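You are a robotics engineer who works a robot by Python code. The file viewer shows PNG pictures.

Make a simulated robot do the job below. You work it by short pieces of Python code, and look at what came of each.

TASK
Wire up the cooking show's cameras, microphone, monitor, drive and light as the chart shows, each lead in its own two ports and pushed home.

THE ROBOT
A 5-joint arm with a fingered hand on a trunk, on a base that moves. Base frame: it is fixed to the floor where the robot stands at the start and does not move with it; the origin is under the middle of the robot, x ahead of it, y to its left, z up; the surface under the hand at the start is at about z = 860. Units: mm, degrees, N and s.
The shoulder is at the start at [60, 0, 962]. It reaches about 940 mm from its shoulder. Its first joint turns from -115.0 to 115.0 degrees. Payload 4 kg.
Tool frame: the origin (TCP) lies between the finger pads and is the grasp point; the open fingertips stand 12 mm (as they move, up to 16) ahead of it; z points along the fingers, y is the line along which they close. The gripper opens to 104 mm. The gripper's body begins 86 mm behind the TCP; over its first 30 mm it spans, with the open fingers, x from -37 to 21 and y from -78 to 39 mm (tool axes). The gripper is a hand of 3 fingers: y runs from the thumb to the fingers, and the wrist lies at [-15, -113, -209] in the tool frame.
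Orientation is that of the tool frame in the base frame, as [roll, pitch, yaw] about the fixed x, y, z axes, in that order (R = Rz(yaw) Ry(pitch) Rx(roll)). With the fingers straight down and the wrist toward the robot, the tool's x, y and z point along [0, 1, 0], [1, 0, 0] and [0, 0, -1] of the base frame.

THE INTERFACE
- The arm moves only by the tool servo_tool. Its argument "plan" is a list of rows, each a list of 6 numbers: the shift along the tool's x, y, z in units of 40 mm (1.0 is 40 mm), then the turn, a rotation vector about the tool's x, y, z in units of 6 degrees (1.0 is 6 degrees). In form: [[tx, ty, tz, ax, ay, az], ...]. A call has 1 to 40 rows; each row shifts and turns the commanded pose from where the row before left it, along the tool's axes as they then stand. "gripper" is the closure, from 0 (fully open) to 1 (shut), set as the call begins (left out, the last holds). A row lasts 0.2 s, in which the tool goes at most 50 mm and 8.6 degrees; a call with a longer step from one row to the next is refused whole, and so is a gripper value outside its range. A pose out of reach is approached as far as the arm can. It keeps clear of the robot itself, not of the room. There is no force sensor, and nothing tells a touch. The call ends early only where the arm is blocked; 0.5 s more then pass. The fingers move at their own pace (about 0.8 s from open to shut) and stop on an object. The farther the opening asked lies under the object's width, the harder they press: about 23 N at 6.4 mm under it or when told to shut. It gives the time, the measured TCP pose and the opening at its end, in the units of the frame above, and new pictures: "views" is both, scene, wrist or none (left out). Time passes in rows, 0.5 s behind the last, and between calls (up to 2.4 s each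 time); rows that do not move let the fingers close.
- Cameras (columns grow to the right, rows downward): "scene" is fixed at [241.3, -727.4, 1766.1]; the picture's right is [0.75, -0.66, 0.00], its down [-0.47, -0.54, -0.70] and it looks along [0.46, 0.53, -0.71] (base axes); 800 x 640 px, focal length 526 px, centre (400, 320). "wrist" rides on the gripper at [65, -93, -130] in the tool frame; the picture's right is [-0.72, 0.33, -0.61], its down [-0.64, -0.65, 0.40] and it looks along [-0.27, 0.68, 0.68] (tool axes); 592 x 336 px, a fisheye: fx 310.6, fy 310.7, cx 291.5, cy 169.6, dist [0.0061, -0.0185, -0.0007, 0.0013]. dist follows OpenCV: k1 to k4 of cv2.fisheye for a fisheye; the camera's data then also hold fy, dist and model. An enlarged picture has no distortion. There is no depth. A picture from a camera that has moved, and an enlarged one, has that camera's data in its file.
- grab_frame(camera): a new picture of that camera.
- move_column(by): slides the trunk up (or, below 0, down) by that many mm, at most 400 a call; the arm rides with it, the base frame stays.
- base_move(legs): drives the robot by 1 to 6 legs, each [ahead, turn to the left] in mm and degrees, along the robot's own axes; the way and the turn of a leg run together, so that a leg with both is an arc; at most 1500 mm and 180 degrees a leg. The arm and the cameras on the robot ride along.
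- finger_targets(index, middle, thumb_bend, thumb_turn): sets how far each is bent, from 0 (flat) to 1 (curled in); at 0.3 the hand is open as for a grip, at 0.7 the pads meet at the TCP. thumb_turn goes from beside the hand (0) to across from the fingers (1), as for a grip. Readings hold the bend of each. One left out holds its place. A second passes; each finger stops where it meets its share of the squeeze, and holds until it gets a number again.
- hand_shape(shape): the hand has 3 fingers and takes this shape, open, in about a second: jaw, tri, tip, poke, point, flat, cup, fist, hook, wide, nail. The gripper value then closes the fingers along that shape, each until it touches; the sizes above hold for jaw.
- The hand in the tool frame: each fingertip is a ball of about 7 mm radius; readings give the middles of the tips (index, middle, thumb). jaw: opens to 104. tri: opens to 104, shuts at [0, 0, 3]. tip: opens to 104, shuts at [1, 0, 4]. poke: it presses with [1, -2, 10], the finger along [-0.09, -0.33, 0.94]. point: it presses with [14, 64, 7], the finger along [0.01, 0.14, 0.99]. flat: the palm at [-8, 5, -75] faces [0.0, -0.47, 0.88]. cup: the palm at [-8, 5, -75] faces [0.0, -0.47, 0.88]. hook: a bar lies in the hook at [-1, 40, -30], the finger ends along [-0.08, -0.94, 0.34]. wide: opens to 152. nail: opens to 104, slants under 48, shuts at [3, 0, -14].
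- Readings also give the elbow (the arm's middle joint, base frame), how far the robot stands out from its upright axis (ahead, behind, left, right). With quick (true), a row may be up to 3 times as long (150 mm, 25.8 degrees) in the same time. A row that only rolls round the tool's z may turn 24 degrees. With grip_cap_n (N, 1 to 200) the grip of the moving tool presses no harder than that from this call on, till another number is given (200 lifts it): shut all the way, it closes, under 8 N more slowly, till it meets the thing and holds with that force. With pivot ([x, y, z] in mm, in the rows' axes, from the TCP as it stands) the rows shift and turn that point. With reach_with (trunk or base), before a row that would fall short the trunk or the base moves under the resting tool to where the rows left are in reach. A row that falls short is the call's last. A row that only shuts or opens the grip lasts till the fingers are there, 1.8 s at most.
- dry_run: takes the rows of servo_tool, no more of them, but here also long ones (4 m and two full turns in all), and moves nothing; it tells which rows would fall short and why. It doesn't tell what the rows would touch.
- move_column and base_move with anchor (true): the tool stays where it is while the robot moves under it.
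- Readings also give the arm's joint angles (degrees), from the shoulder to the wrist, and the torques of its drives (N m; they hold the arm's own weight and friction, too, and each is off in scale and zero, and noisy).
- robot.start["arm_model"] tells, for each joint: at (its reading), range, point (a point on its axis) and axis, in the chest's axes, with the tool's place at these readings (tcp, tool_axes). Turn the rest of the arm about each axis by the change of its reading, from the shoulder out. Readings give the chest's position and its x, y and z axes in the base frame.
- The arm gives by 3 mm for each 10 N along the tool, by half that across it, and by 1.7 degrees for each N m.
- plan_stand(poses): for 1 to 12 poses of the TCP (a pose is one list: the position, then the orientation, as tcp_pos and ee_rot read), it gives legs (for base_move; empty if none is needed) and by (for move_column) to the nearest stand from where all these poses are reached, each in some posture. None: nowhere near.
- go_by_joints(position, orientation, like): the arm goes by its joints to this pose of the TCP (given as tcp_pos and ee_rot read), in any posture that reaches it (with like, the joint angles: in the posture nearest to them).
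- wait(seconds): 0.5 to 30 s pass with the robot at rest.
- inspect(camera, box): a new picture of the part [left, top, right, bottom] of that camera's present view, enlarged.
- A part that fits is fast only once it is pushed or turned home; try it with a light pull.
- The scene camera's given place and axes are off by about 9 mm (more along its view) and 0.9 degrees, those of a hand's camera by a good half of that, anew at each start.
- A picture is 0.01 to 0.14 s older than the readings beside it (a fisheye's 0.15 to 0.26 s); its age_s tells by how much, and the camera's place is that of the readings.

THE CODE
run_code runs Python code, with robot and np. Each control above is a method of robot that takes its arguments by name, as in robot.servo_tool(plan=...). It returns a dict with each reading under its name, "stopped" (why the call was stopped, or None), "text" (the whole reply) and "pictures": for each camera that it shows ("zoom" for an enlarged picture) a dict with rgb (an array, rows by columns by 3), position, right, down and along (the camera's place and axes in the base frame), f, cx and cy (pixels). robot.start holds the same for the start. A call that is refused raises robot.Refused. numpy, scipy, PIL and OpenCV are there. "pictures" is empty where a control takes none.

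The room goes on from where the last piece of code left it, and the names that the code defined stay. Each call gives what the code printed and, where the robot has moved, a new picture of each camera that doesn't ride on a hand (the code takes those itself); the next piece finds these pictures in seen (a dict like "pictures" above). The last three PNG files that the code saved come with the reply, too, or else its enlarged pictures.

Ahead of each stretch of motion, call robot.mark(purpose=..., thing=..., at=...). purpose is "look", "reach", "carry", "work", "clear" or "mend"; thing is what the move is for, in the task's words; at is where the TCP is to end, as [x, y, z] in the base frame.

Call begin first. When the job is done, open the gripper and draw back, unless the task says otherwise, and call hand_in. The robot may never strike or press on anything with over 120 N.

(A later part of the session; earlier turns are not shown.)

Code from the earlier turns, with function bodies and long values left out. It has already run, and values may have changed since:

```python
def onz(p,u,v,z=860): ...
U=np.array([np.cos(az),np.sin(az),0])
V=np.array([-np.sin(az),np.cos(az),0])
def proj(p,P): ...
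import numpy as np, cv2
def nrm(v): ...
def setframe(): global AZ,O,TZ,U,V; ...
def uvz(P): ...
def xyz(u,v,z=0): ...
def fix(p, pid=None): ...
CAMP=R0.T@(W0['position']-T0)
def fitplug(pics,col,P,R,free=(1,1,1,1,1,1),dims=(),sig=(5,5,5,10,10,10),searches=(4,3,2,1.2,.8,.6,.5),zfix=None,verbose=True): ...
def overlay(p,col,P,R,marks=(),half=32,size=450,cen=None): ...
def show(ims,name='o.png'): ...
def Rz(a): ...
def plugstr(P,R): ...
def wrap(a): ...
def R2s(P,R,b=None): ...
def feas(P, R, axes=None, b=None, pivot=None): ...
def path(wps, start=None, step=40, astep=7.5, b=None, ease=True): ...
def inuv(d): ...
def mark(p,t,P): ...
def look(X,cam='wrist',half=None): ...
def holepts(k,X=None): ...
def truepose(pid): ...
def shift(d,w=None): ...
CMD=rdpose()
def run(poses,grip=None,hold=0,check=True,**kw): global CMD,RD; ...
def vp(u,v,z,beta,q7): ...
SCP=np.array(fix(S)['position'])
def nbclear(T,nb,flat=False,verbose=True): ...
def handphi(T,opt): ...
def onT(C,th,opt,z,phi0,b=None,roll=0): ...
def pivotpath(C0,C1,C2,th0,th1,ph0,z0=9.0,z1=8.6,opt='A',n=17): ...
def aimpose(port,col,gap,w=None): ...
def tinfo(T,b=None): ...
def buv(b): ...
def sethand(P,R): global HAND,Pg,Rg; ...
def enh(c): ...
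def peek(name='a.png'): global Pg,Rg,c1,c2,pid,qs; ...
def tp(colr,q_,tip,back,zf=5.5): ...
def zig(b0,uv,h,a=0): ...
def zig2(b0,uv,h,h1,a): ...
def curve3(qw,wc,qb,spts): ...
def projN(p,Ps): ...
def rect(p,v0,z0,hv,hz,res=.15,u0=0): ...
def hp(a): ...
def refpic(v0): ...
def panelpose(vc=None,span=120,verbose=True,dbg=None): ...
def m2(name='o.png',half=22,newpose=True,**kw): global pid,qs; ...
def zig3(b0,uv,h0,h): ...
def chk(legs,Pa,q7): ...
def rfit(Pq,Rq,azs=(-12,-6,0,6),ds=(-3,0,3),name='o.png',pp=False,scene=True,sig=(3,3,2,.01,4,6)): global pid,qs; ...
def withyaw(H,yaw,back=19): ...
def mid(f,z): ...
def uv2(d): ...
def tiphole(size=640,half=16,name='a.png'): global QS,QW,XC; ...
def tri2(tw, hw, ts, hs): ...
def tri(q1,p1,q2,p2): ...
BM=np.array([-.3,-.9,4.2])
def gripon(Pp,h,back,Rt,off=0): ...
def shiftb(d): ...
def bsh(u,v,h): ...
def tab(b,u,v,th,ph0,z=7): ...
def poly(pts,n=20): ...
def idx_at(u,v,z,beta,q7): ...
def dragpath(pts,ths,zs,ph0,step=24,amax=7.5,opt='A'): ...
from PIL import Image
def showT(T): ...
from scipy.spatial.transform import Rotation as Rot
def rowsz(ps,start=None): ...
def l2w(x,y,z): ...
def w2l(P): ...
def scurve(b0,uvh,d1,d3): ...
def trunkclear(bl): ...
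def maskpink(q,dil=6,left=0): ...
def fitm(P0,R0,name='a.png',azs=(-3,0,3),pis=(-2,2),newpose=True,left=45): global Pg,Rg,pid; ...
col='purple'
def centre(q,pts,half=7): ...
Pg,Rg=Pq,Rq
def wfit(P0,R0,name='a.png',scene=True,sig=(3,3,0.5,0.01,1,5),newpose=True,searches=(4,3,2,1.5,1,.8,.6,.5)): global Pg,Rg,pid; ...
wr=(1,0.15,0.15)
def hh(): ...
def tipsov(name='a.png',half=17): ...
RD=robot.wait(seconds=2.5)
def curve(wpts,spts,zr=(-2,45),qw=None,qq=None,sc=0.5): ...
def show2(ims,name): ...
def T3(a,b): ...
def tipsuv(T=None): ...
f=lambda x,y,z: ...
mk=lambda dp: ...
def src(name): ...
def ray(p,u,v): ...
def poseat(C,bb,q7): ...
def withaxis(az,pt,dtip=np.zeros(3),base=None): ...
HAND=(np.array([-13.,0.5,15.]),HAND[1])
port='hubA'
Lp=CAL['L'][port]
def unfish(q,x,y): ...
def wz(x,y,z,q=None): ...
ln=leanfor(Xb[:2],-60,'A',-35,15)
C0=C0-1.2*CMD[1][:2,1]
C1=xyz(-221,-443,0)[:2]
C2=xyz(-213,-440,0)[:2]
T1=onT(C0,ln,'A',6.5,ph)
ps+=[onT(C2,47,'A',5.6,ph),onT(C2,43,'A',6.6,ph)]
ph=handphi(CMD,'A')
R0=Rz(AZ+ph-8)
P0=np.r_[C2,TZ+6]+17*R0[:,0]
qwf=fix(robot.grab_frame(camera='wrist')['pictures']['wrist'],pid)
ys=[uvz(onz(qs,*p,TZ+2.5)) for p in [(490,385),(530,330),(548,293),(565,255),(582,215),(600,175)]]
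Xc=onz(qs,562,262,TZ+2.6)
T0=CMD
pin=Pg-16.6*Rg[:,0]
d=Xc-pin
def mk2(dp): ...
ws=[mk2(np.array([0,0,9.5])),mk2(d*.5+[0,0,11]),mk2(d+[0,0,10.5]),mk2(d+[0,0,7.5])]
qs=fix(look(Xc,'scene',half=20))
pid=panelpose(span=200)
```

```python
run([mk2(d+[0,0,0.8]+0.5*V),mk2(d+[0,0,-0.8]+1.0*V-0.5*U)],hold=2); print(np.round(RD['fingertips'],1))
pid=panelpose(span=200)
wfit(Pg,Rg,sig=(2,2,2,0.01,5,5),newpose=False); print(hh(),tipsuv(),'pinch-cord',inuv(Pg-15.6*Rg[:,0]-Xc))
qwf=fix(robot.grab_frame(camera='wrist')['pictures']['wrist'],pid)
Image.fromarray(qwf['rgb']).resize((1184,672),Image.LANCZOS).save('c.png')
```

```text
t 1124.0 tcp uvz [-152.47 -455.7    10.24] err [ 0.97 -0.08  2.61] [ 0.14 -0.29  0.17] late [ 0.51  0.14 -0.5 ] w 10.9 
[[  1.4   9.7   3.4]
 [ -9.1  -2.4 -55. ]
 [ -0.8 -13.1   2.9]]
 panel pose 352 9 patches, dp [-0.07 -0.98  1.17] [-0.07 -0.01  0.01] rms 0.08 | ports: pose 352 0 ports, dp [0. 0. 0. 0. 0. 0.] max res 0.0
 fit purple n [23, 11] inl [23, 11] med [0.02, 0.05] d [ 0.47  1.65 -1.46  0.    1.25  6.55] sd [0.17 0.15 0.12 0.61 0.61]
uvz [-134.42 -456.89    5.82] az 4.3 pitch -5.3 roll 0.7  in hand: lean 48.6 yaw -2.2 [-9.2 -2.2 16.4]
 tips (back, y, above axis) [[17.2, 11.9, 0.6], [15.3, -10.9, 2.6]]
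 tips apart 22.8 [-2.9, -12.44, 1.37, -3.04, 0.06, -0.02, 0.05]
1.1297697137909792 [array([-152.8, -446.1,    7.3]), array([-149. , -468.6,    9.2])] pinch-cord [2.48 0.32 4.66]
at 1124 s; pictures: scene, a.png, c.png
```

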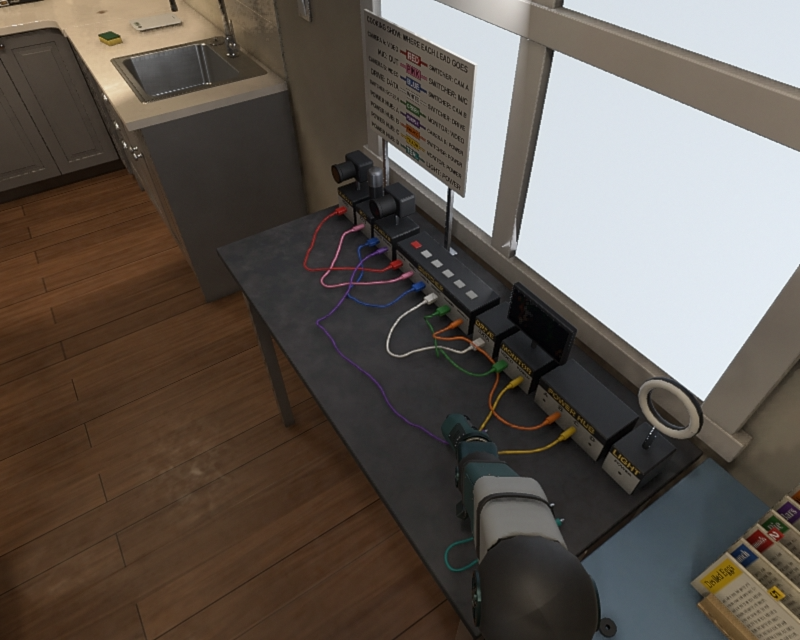

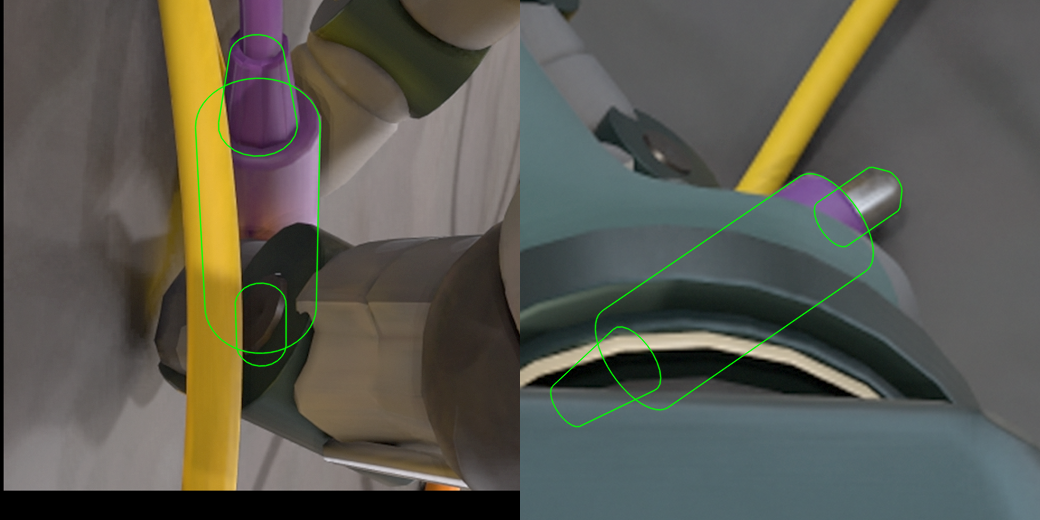

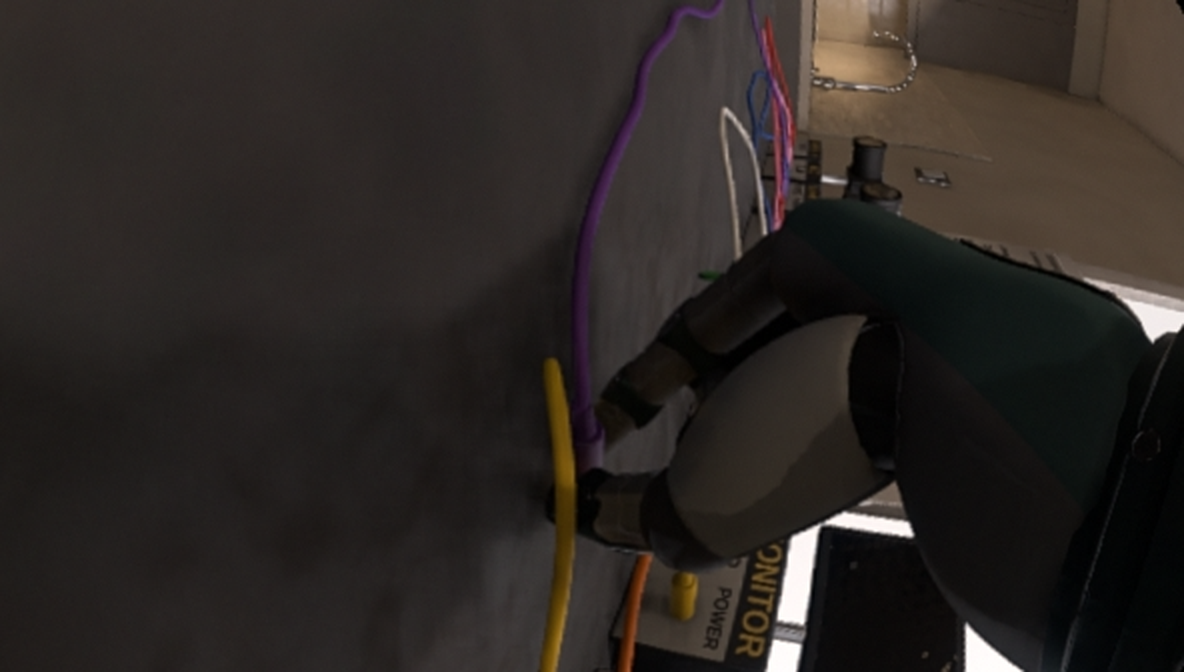

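```python
run([mk2(d+[0,0,1.2]+0.5*V)],hold=1,grip_cap_n=6)
run(path([mk2(d+[0,0,16]+0.5*V)],step=6),hold=2); print(np.round(RD['fingertips'],1))
pid=panelpose(span=200)
wfit(CMD[0]+CMD[1]@HAND[0],CMD[1]@HAND[1],sig=(2,2,2,0.01,4,4),newpose=False); print(hh(),tipsuv())
A=aimpose(port,col,6,wr); showT(A); print(nbclear(A,'hubB'))
```

```text
t 1125.1 tcp uvz [-152.78 -455.23   10.27] err [0.15 0.89 0.64] [ 0.04 -0.29  0.18] late [ 0.59  0.67 -0.37] w 8.9 
t 1126.5 tcp uvz [-154.   -457.66   23.05] err [-1.06 -1.54 -1.37] [-0.05 -0.09  0.05] late [-1.22  0.88 -1.48] w 8.9 
[[  0.8  10.8   3.5]
 [ -8.5  -3.3 -53.9]
 [ -1.  -11.6   2.9]]
 panel pose 353 9 patches, dp [ 0.13 -0.66  1.48] [-0.03 -0.02  0.  ] rms 0.09 | ports: pose 353 0 ports, dp [0. 0. 0. 0. 0. 0.] max res 0.0
 fit purple n [29, 8] inl [27, 8] med [0.06, 0.03] d [-0.34 -0.91 -0.53  0.   -0.26 -4.96] sd [0.2  0.17 0.15 0.68 0.64]
uvz [-135.14 -458.63   18.29] az -1.0 pitch -5.4 roll 0.2  in hand: lean 48.6 yaw -7.2 [-9.3 -2.3 17.3]
 tips (back, y, above axis) [[18.5, 13.1, 1.5], [15.0, -9.3, 3.3]]
 tips apart 22.4 [-0.1, -14.71, 1.31, -4.39, 0.06, -0.59, -0.09]
1.6743342247836632 [array([-152.2, -447.6,   21.4]), array([-148.8, -469.8,   23.1])]
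 aim uvz [ -15.02 -476.83   31.26] az -0.5 pitch 0.3 roll -10.5 577
tcp [ -34. -476.   36.] D 577 ok True q [  2.  49.  81.   0. -71.] beta 50 cam [-162. -576.   94.] z [ 0.75 -0.05 -0.66] y [-0.12  0.97 -0.2 ] x [-0.65 -0.22 -0.72]
{'body': (np.float64(11.7), 'th2'), 'boot': (np.float64(12.0), 'th2'), 'cord': (np.float64(13.3), 'th2'), 'table': (np.float64(23.1), 'idx1')}
at 1127 s; pictures: scene, a.png
```

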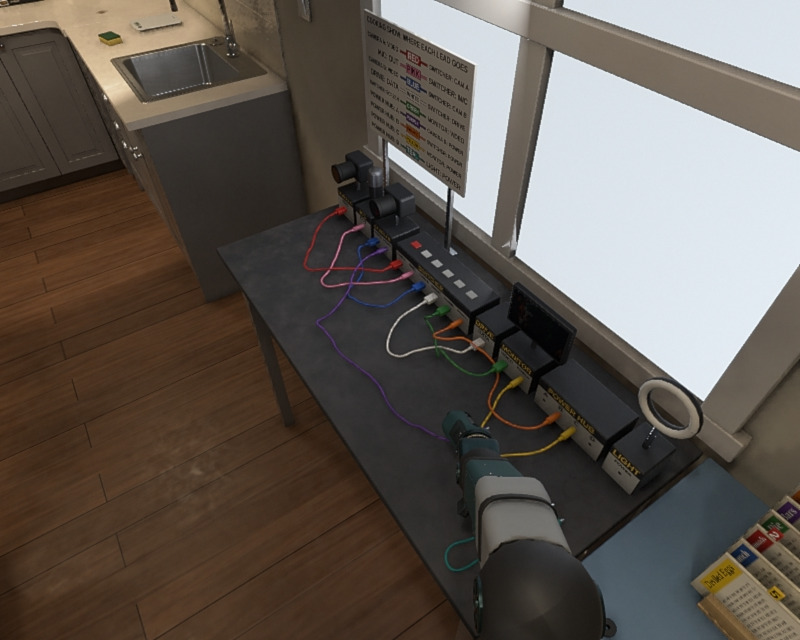

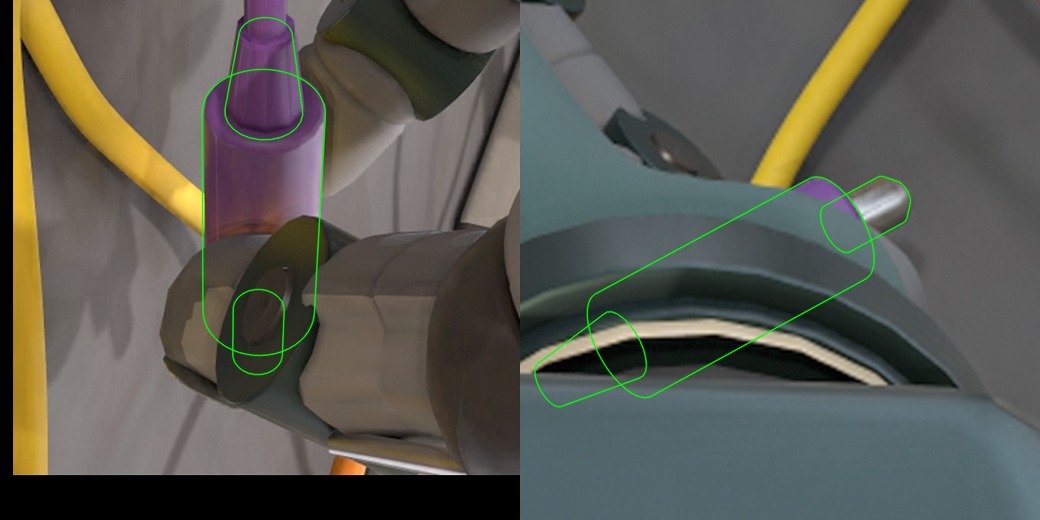

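```python
bb,q7,_,_=R2s(*CMD); b2,q72,_,_=R2s(*A); a=uvz(A[0])
w1=vp(-143,-460,50,bb,q7); w2=vp(-95,-470,56,.5*(bb+b2),.5*(q7+q72)); w3=vp(a[0]-16,a[1],49,b2,q72); w4=vp(a[0]-4,a[1],a[2]+3,b2,q72)
ps=path([w1,w2,w3,w4,A],step=12); print(rowsz(ps))
mark('carry','purple lead, plug for hub port A',A[0])
run(ps,hold=3); print(np.round(RD['fingertips'],1))
pid=panelpose(span=160); e=m2(newpose=False); print(hh())
```

```text
(array([0.2, 0.4, 0.6, 1.4, 1.5, 1.5, 1.6, 1.6, 1.6, 1.6, 0.9, 0.5, 0.2]), array([ 6. , 12. , 11.7, 11.9, 12. , 12. , 12. , 12. , 12. , 12. , 11.8, 12. ,  3.6]))
t 1129.8 tcp uvz [ -33.19 -476.68   35.73] err [ 1.08 -0.83  0.19] [-0.39 -0.21  0.12] late [-0.54 -0.66 -1.  ] w 9.0 
[[  0.8  10.8   3.5]
 [ -8.5  -3.3 -53.9]
 [  0.  -12.4   2.8]]
 panel pose 354 2 patches, dp [ 0.39 -1.06  1.12] [-0.01 -0.    0.  ] rms 0.04 | ports: pose 354 0 ports, dp [0. 0. 0. 0. 0. 0.] max res 0.0
   n [53, 0] inl [53, 0] med [0.04, None] uvz [ -11.78 -476.65   30.57] az 0.7 pitch -0.4 roll -10.9
   n [52, 0] inl [52, 0] med [0.03, None] uvz [ -12.48 -477.27   30.99] az 0.8 pitch -0.3 roll -10.9
uvz [ -11.78 -476.65   30.57] az 0.7 pitch -0.4 roll -10.9  in hand: lean 49.2 yaw -6.0 [-9.4 -0.1 19.8]
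 tips (back, y, above axis) [[20.1, 10.9, 3.0], [17.7, -12.3, 4.0]]
TIP [-2.76  0.37 -0.79] [-0.35, -17.05, 1.2, -4.61, 0.07, -0.57, -0.11]
3.0915870240252716
at 1130 s; pictures: scene, o.png
```

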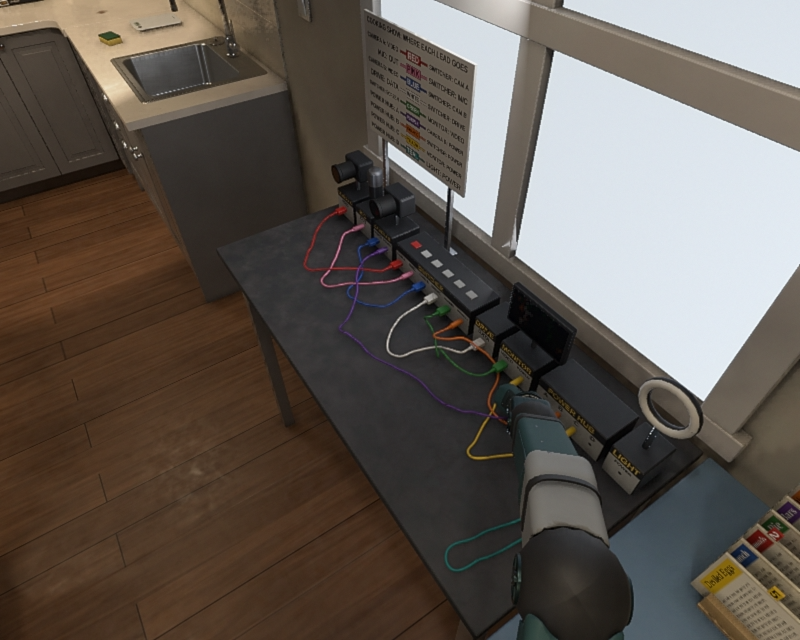

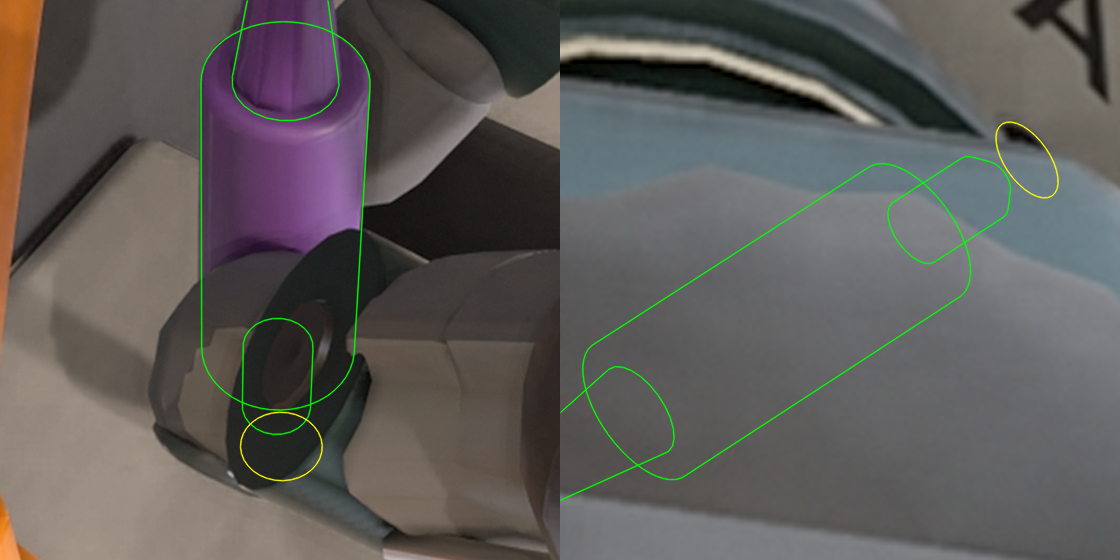

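```python
WR=np.array([-15,-113,-209.])
def los(T,X):
    W=T[0]+T[1]@WR; dv=nrm(SCP-X); r=W-X; r=r-(r@dv)*dv; q=qs[1] if isinstance(qs,list) else qs
    return np.round([r@q['right'],r@q['down']],1)
Hh=(np.array([-7.6,-2.5,16.2]),HAND[1]); tipH=Hh[0]+9*Hh[1][:,0]; hH=Hh[1][:,0]
T353=mk2(d+[0,0,16]+0.5*V); print('353',los(T353,T353[0]+T353[1]@tipH)); print('349',los(T0,T0[0]+T0[1]@tipH)); print('now',los(CMD,CMD[0]+CMD[1]@tipH),R2s(*CMD)[:2])
for az in (0,2,4):
  for pt in (0,2,4):
    T=withaxis(az+1e-3,pt); print(az,pt,los(T,T[0]+T[1]@tipH),np.round(R2s(*T)[:2]),uvz(T[0]+T[1]@CAMP).round())
```

```text
353 [-11.6  64.5]
349 [-9. 73.]
now [-16.   37.5] (np.float64(49.580112100269446), np.float64(-71.46323686764245))
0 0 [-16.8  43.3] [ 51. -71.] [-164. -576.   90.]
0 2 [-18.9  55.3] [ 54. -71.] [-166. -578.   81.]
0 4 [-21.   66.8] [ 57. -71.] [-167. -580.   72.]
2 0 [-16.3  36. ] [ 49. -74.] [-161. -578.   96.]
2 2 [-18.2  47.7] [ 52. -74.] [-163. -580.   87.]
2 4 [-20.2  59. ] [ 54. -74.] [-164. -582.   78.]
4 0 [-15.9  29.9] [ 47. -76.] [-157. -579.  100.]
4 2 [-17.7  41.2] [ 49. -76.] [-159. -582.   92.]
4 4 [-19.6  52.3] [ 52. -77.] [-161. -584.   84.]
at 1130 s; pictures: none, as the robot has not moved
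```

```python
T=withaxis(-2,2.6,uv2(np.array([0.8,1.0,-0.5]))); print(los(T,T[0]+T[1]@tipH),rowsz([T]))
run(path([T],astep=4),hold=3); print(np.round(RD['fingertips'],1))
HAND=Hh
pid=panelpose(span=260); e=m2(newpose=False); print(hh())
```

```text
[-20.4  67.8] (array([8.9]), array([2.4]))
t 1131.3 tcp uvz [ -31.91 -473.51   33.79] err [1.73 0.8  0.03] [-0.36 -0.02  0.02] late [ 0.09  0.79 -1.24] w 9.3 
[[  0.8  10.8   3.5]
 [ -8.5  -3.3 -53.9]
 [  0.  -12.4   2.8]]
 panel pose 355 7 patches, dp [-0.1  -1.97  1.1 ] [ 0.08 -0.04  0.02] rms 0.10 | ports: pose 355 0 ports, dp [0. 0. 0. 0. 0. 0.] max res 0.0
   n [52, 18] inl [52, 13] med [0.09, 0.17] uvz [ -13.56 -476.94   30.72] az -1.0 pitch 2.1 roll -2.8
   n [52, 18] inl [52, 13] med [0.09, 0.2] uvz [ -13.46 -476.89   30.67] az -1.1 pitch 2.1 roll -2.8
uvz [ -13.56 -476.94   30.72] az -1.0 pitch 2.1 roll -2.8  in hand: lean 49.7 yaw -5.0 [-8.  -2.4 17. ]
 tips (back, y, above axis) [[17.1, 13.2, 2.0], [15.1, -10.0, 3.1]]
TIP [-4.55 -0.19 -0.25] [-0.42, -16.34, 1.29, -4.76, 0.07, -0.59, -0.12]
2.185649223245383
at 1131 s; pictures: scene, o.png
```

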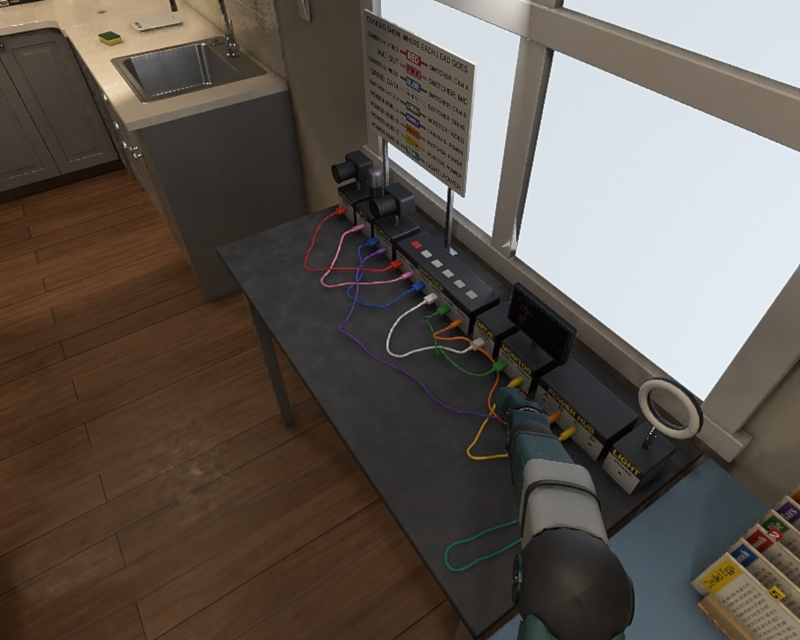

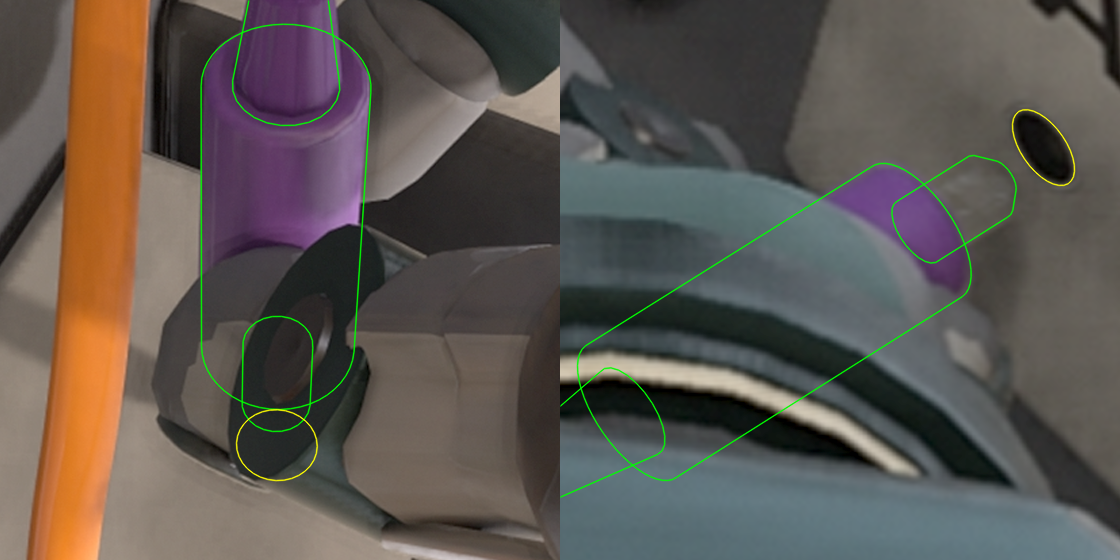

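```python
hH=HAND[1][:,0]; tipH=HAND[0]+9*hH
mark('work','purple lead, plug into hub port A',CMD[0]+13*U)
run([shift(uv2(np.array([1.8,0.1,0.1]))),shift(uv2(np.array([3.8,0.2,0.2])))],hold=2); print(np.round(RD['fingertips'],1))
pid=panelpose(span=260); e=m2(newpose=False,half=18); print(hh())
```

```text
t 1132.2 tcp uvz [ -29.72 -473.64   33.06] err [ 0.12  0.44 -0.89] [ 0.09 -0.19 -0.  ] late [-0.89  0.18 -1.78] w 9.3 
[[  0.8  10.8   3.5]
 [ -8.5  -3.3 -53.9]
 [  0.  -12.4   2.8]]
 panel pose 356 6 patches, dp [ 0.78 -1.44  1.68] [-0.01 -0.01  0.01] rms 0.06 | ports: pose 356 0 ports, dp [0. 0. 0. 0. 0. 0.] max res 0.0
   n [51, 15] inl [49, 14] med [0.09, 0.18] uvz [ -10.95 -476.64   30.41] az -0.6 pitch 1.1 roll -2.8
   n [52, 16] inl [50, 13] med [0.09, 0.15] uvz [ -10.82 -476.79   30.48] az -1.3 pitch 1.4 roll -2.8
uvz [ -10.95 -476.64   30.41] az -0.6 pitch 1.1 roll -2.8  in hand: lean 50.8 yaw -4.5 [-7.5 -2.4 16.8]
 tips (back, y, above axis) [[16.6, 13.2, 1.9], [14.8, -10.0, 3.0]]
TIP [-1.93  0.17 -0.72] [-0.28, -16.66, 1.2, -4.57, 0.08, -0.67, -0.1]
2.07796858249026
at 1132 s; pictures: scene, o.png
```

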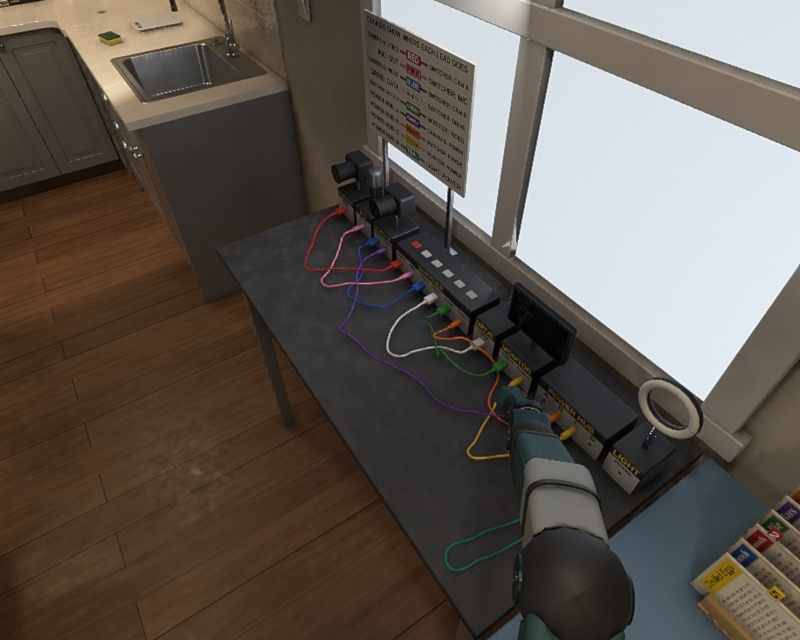

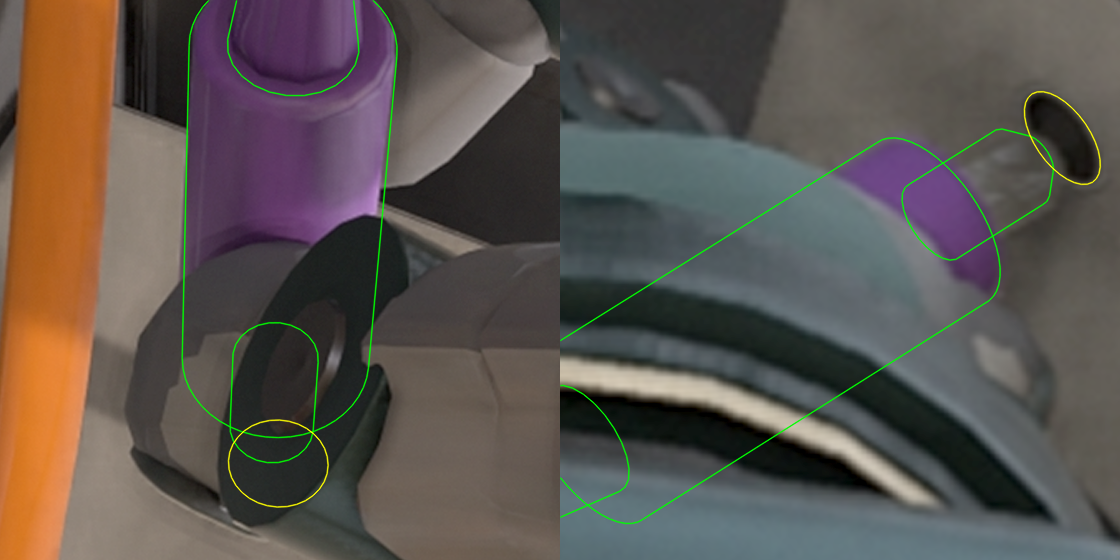

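```python
ps=[shift(uv2(np.array(x))) for x in ([0.8,0,0.75],[2.2,0,0.8],[3.8,0,0.8],[5.4,-.1,0.8])]
run(ps,hold=2,grip_cap_n=8); print(np.round(RD['fingertips'],1))
pid=panelpose(span=260); e=m2(newpose=False,half=18); print(hh())
```

```text
t 1133.9 tcp uvz [ -25.27 -474.2    34.14] err [-0.82 -0.07 -0.6 ] [-0.13 -0.08  0.09] late [-0.79  1.69 -0.6 ] w 8.2 
[[  1.3  10.5   4.3]
 [ -8.7  -2.  -58. ]
 [ -0.1 -10.7   3.6]]
 panel pose 357 2 patches, dp [ 1.09 -1.24  0.26] [ 0.01 -0.   -0.01] rms 0.01 | ports: pose 357 1 ports, dp [ 1.58 -3.57 -0.27 -0.    0.   -0.02] max res 0.2
   n [23, 8] inl [22, 8] med [0.04, 0.05] uvz [  -7.95 -476.42   30.85] az 5.5 pitch 5.0 roll -3.8
   n [41, 2] inl [41, 1] med [0.07, 0.73] uvz [  -3.94 -472.23   28.67] az 5.0 pitch 5.6 roll -3.8
uvz [  -7.95 -476.42   30.85] az 5.5 pitch 5.0 roll -3.8  in hand: lean 46.3 yaw 1.1 [-7.2 -1.8 14.9]
 tips (back, y, above axis) [[13.3, 12.3, 1.2], [13.2, -8.9, 2.7]]
TIP [0.99 1.34 0.33] [1.57, -16.79, 1.2, -5.34, 0.06, -0.77, -0.17]
2.2818524644118456
at 1134 s; pictures: scene, o.png
```

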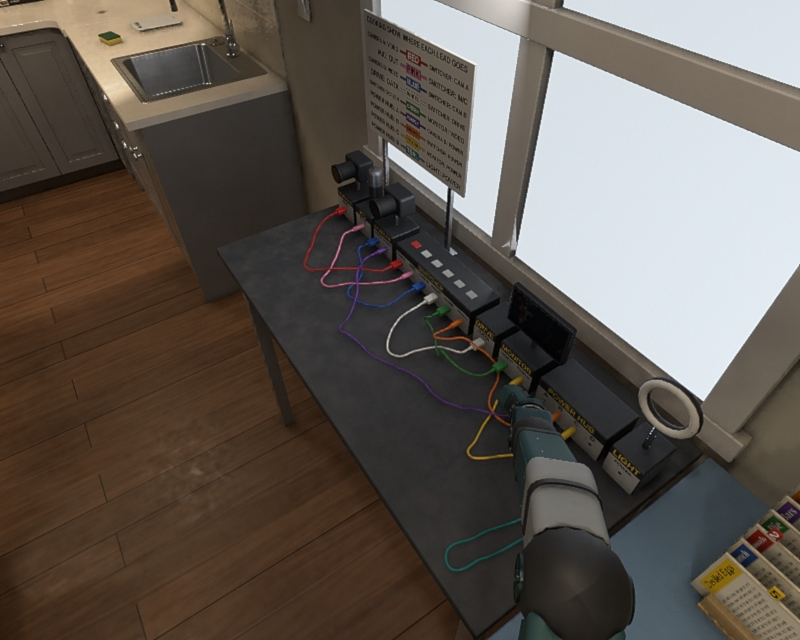

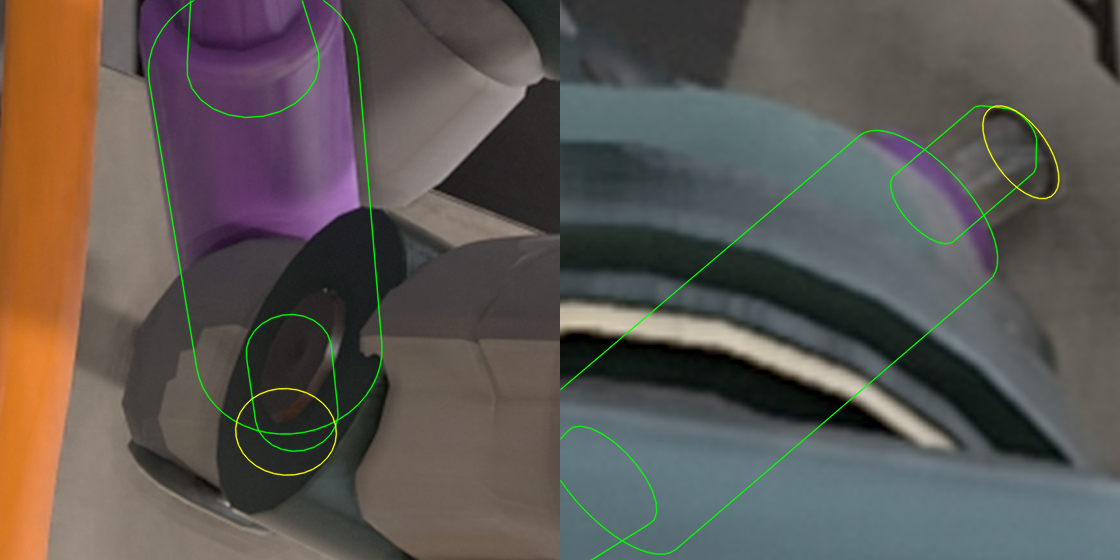

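```python
pid=panelpose(span=300,dbg=True)
qq=[fix(look(Lp-26*U,half=50),pid),fix(look(Lp-8*U,'scene',half=9))]
out=[]
for az,pt,du in ((-4,5,0.5),(0,5,0.5),(-2,5,-1),(-8,4,1)):
    R0=Rz(AZ+az)@Rot.from_euler('y',-pt,degrees=True).as_matrix(); P0=Lp+du*U-9*R0[:,0]
    P,R=fitplug(qq,col,P0,R0,sig=(1.5,.6,.6,0.01,4,5),searches=(4,3,2,1.5,1,.8,.6,.5))[:2]; print(plugstr(P,R),'tip',inuv(P+9*R[:,0]-Lp)); out.append((P,R))
P,R=out[0]; sethand(P,R); print(hh())
show([overlay(qq[0],col,P,R,half=30,size=600,marks=[holepts(port)]),overlay(qq[1],col,P,R,half=14,size=600,marks=[holepts(port)])],'a.png')
Image.fromarray(np.clip(qq[1]['rgb']*1.5,0,255).astype(np.uint8)).save('b.png')
```

```text
[(np.int64(-515), 44, 0.97, np.float64(1.68), np.float64(-0.41)), (np.int64(-425), 44, 0.87, np.float64(2.33), np.float64(-0.45))] [-0.  -0.   0.   0.1]
 panel pose 358 2 patches, dp [ 1.09 -1.24  0.26] [ 0.01 -0.   -0.01] rms 0.01 | ports: pose 358 0 ports, dp [0. 0. 0. 0. 0. 0.] max res 0.0
 fit purple n [51, 8] inl [44, 5] med [0.07, 0.16] d [ 1.25 -0.63 -0.93  0.   -5.5   2.81] sd [0.27 0.33 0.2  0.61 0.73]
uvz [  -7.35 -476.25   31.13] az -1.1 pitch 10.5 roll -0.4 tip [1.52 0.47 1.47]
 fit purple n [49, 9] inl [42, 9] med [0.08, 0.04] d [ 0.67  0.17 -0.42  0.   -6.64 -2.61] sd [0.15 0.16 0.14 0.66 0.71]
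uvz [  -8.04 -477.42   31.88] az -2.7 pitch 11.6 roll 0.4 tip [ 0.78 -0.92  2.39]
 fit purple n [47, 10] inl [42, 9] med [0.08, 0.08] d [ 2.2  -0.44 -0.64  0.   -6.13  0.21] sd [0.16 0.21 0.16 0.69 0.87]
uvz [  -7.97 -477.05   31.66] az -1.8 pitch 11.1 roll -0.0 tip [ 0.88 -0.42  2.09]
 fit purple n [53, 4] inl [53, 2] med [0.05, 0.28] d [ 1.84 -0.88 -2.01  0.   -5.58  7.84] sd [0.35 0.43 0.21 0.61 0.84]
uvz [  -6.1  -474.73   30.24] az -0.1 pitch 9.5 roll -0.9 tip [2.79 2.16 0.42]
uvz [  -7.35 -476.25   31.13] az -1.1 pitch 10.5 roll -0.4  in hand: lean 41.4 yaw -5.9 [-7.8 -1.7 15.2]
 tips (back, y, above axis) [[15.2, 12.2, 2.2], [12.4, -9.0, 3.7]]
3.2767443768927396
at 1134 s; pictures: a.png, b.png
```

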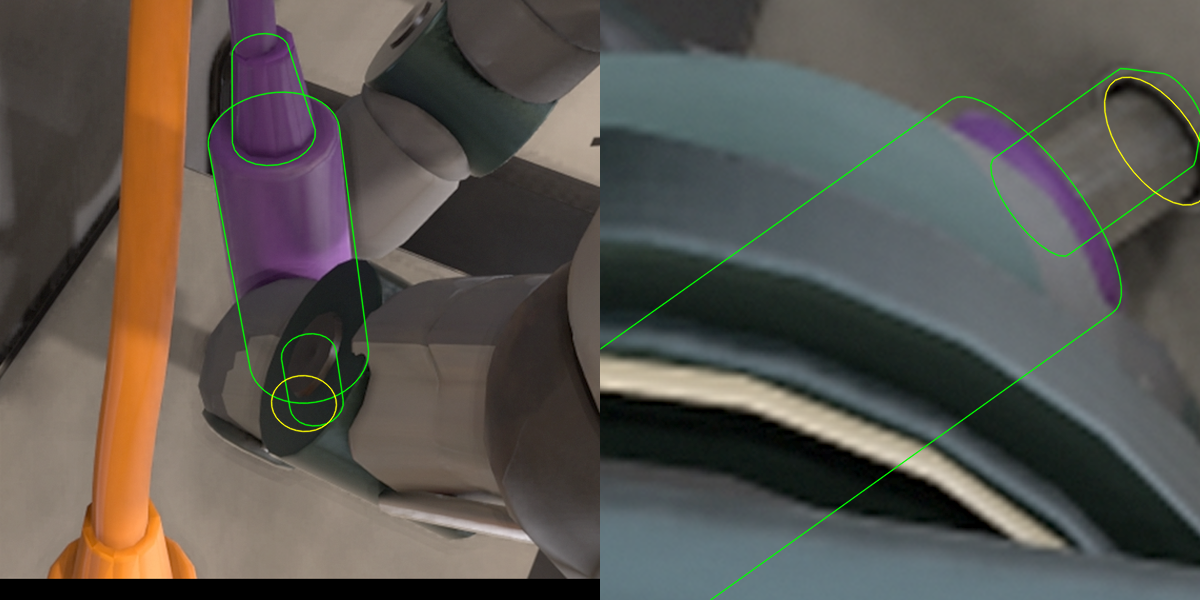

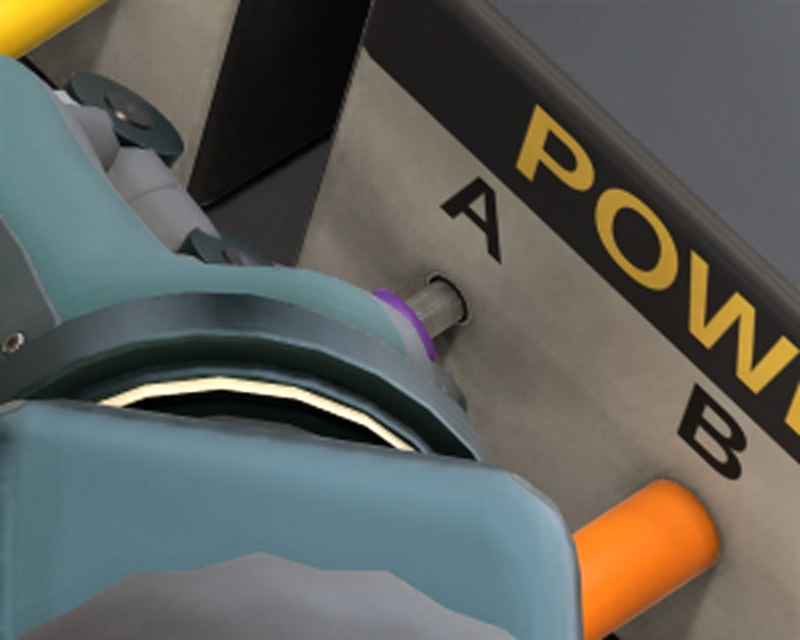

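```python
Pt,Rt=truepose(pid)
Rn=Rz(AZ-1.5)@Rot.from_euler('y',-8.8,degrees=True).as_matrix(); tipW=Lp+1.4*U+[0,0,.5]
tipH=Rt.T@(tipW-Pt); hH=Rt.T@Rn[:,0]; HAND=(tipH-9*hH,Rt.T@Rn); print(HAND[0],hh())
ps=[withaxis(-1.5+1.0*t,8.8-8.3*t,uv2(np.array([1.2*t,0,0.2*t]))) for t in (.25,.55,.85,1)]
print(rowsz(ps),tinfo(ps[-1]))
run(ps,hold=2); print(np.round(RD['fingertips'],1),RD['joint torques'])
def wmeas(depth=(0,7),name='a.png',span=300,az0=0,pt0=0):
    # wrist-only fit of a plug whose tip is in the hole
    global pid,qq
    pid=panelpose(span=span); qq=[fix(look(Lp-24*U,half=50),pid),fix(look(Lp-8*U,'scene',half=9))]
    Pt,Rt=truepose(pid); P0=Pt+Rt@HAND[0]; R0=Rt@HAND[1]
    P,R=fitplug(qq[:1],col,P0,R0,sig=(1.5,.5,1.0,0.01,4,3),searches=(4,3,2,1.5,1,.8,.6,.5))[:2]; sethand(P,R); print('tip',inuv(P+9*R[:,0]-Lp),'hh',round(hh(),2))
    show([overlay(qq[0],col,P,R,half=30,size=600,marks=[holepts(port)]),overlay(qq[1],col,P,R,half=14,size=600,marks=[holepts(port)])],name)
wmeas()
```

```text
[-7.07 -2.01 15.53] 3.550073228966753
(array([3. , 3.7, 3.8, 1.9]), array([1. , 1.2, 1.2, 0.6])) tcp [ -23. -474.   38.] D 604 ok True q [  3.  52.  72.  11. -69.] beta 44 cam [-149. -565.  112.]
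t 1135.6 tcp uvz [ -22.11 -475.13   36.94] err [ 0.51 -1.55 -1.4 ] [-0.19 -0.02  0.12] late [-0.73 -0.81 -1.4 ] w 6.1 
[[  1.5   8.    2.9]
 [ -8.8  -4.1 -51. ]
 [ -0.8  -9.    3.3]] [-0.09, -17.3, 1.33, -4.52, 0.06, -0.51, -0.09]
 panel pose 359 9 patches, dp [0.31 0.2  2.04] [-0.05 -0.01 -0.11] rms 0.12 | ports: pose 359 0 ports, dp [0. 0. 0. 0. 0. 0.] max res 0.0
 fit purple n [0] inl [0] med [None] d [-0.  0.  0.  0.  0. -0.] sd [1.5 0.5 1.  4.  3. ]
uvz [  -5.86 -476.92   32.88] az -0.5 pitch 0.6 roll -9.5  in hand: lean 43.1 yaw -6.1 [-7.1 -2.  15.5]
 tips (back, y, above axis) [[15.9, 10.0, 3.4], [12.1, -7.0, 4.6]]
tip [ 3.15 -0.1   1.66] hh 3.55
at 1136 s; pictures: scene, a.png
```

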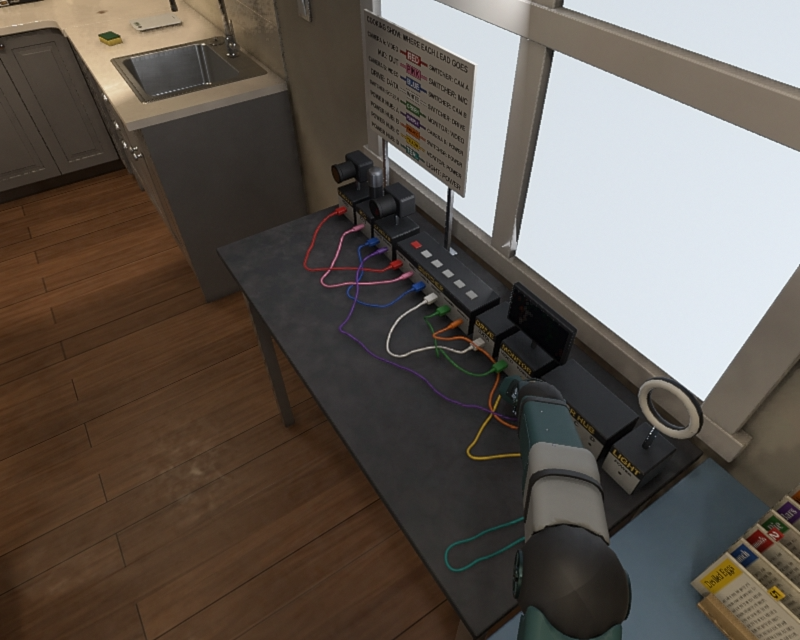

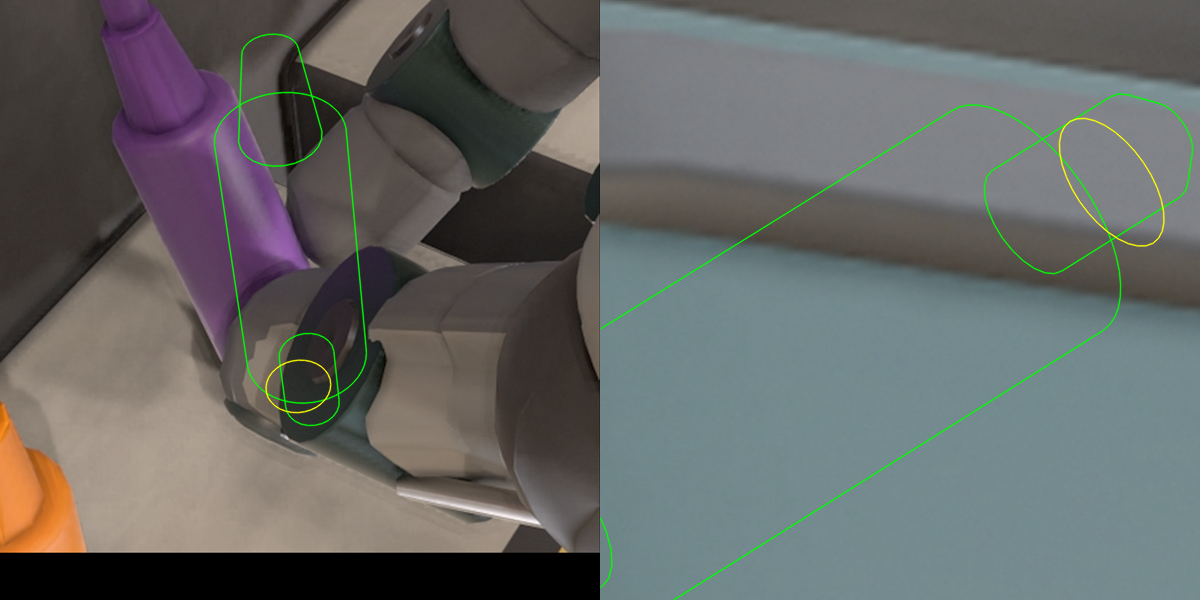

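```python
mark('mend','purple lead, plug tipped at hub port A',Lp-22*U-[0,0,8])
run([CMD],grip=.78,hold=2)
pid=panelpose(span=300)
qz=fix(look(Lp-22*U-[0,0,8],'wrist',half=52),pid)
qwf=fix(robot.grab_frame(camera='wrist')['pictures']['wrist'],pid)
Image.fromarray(qwf['rgb']).resize((1184,672),Image.LANCZOS).save('c.png')
Image.fromarray(qz['rgb']).resize((888,888),Image.LANCZOS).save('b.png'); print(proj(qz,Lp)*1.5)
```

```text
t 1136.7 tcp uvz [ -22.12 -475.01   36.78] err [ 0.5  -1.43 -1.56] [-0.18 -0.02  0.12] late [-0.83 -0.8  -1.36] w 24.3 
 panel pose 360 8 patches, dp [0.95 0.11 1.78] [-0.01 -0.   -0.02] rms 0.03 | ports: pose 360 0 ports, dp [0. 0. 0. 0. 0. 0.] max res 0.0
[553.77 660.89]
at 1137 s; pictures: scene, c.png, b.png
```

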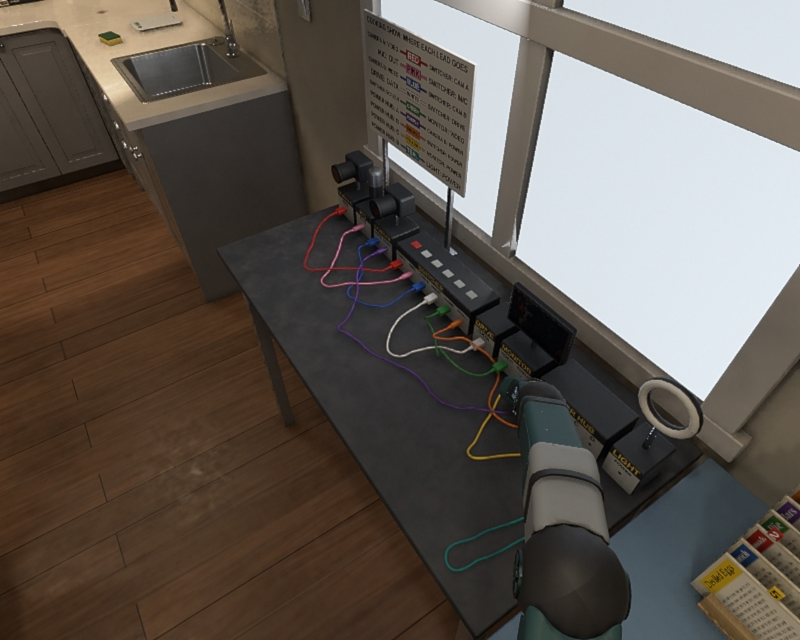

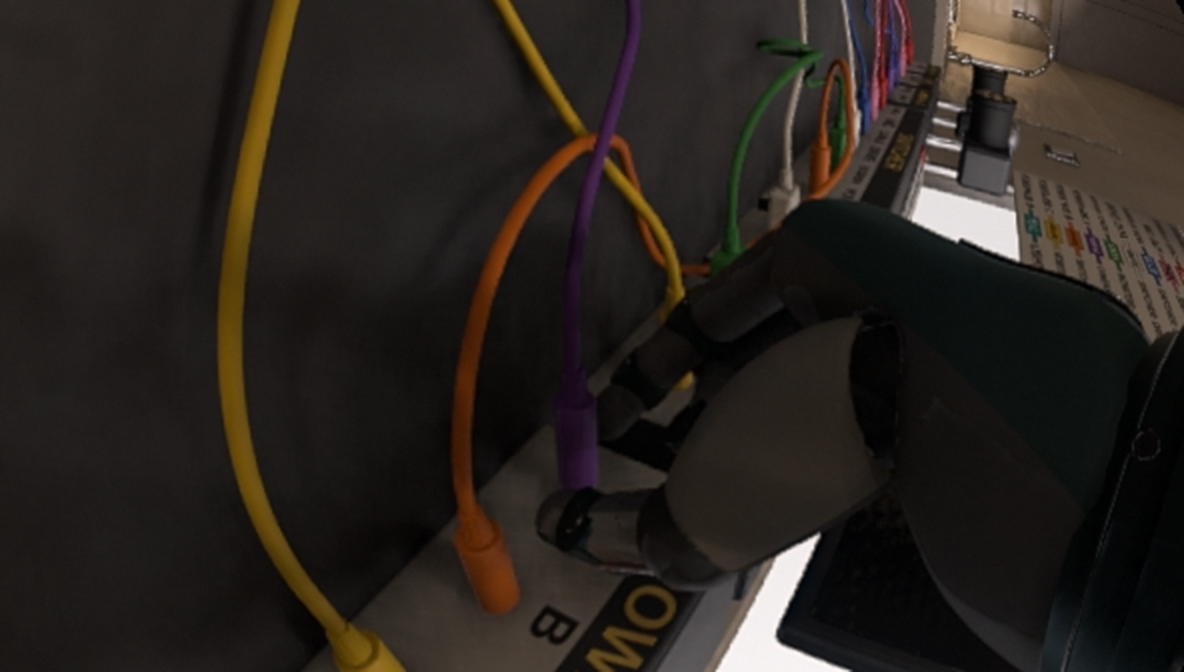

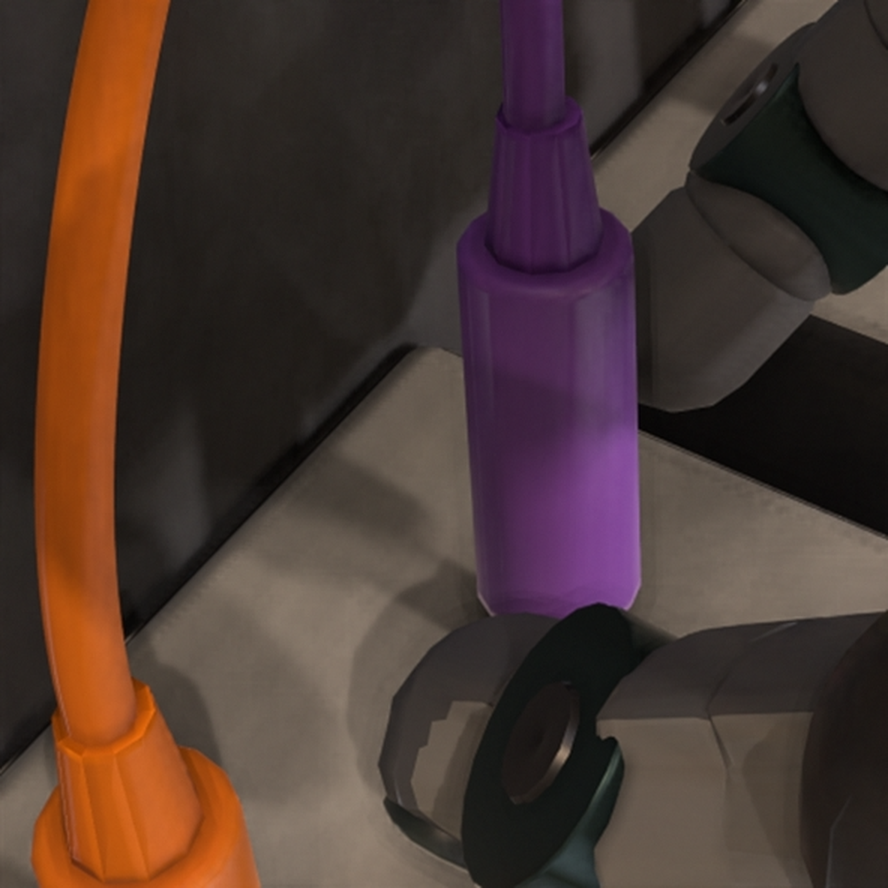

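```python
o,dv=ray(qz,546/1.5,250/1.5)
for dep in (1,2,3):
    tipW=Lp+dep*U
    ts=np.arange(110,200,.1); Y=o+ts[:,None]*dv; dd=np.abs(np.linalg.norm(Y-tipW,axis=1)-38.3); i=np.argmin(dd+(ts>np.linalg.norm(tipW-o))*100); h=nrm(tipW-Y[i])
    print(dep,uvz(Y[i]).round(1),'az %.1f pitch %.1f'%(wrap(np.degrees(np.arctan2(h[1],h[0]))-AZ),np.degrees(np.arcsin(h[2]))))
    if dep==2: h2=h
R0=Rz(np.degrees(np.arctan2(h2[1],h2[0])))@Rot.from_euler('y',-np.degrees(np.arcsin(h2[2])),degrees=True).as_matrix(); P0=Lp+1.7*U-9*R0[:,0]
P,R=fitplug([qz],col,P0,R0,sig=(1,.6,.6,0.01,4,4),searches=(3,2,1.5,1,.8,.6,.5))[:2]; sethand(P,R); print('tip',inuv(P+9*R[:,0]-Lp),hh())
show([overlay(qz,col,P,R,half=32,size=700,marks=[holepts(port)])],'a.png')
```

```text
1 [ -37.  -472.2   31. ] az -7.1 pitch 0.4
2 [ -35.9 -471.2   30.2] az -8.6 pitch 1.6
3 [ -34.6 -470.1   29.3] az -10.3 pitch 2.9
 fit purple n [86] inl [85] med [0.07] d [ 0.65  0.92 -0.29  0.    0.81  3.53] sd [0.33 0.34 0.24 0.51 0.69]
uvz [  -6.32 -473.84   30.57] az -5.0 pitch 0.8 roll -0.1  in hand: lean 43.9 yaw -10.6 [-5.7  1.4 15.8]
 tips (back, y, above axis) [[15.8, 16.5, 5.3], [8.0, -20.5, 5.2]]
tip [ 2.67  2.27 -0.61] 4.479964521244284
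at 1137 s; pictures: a.png
```

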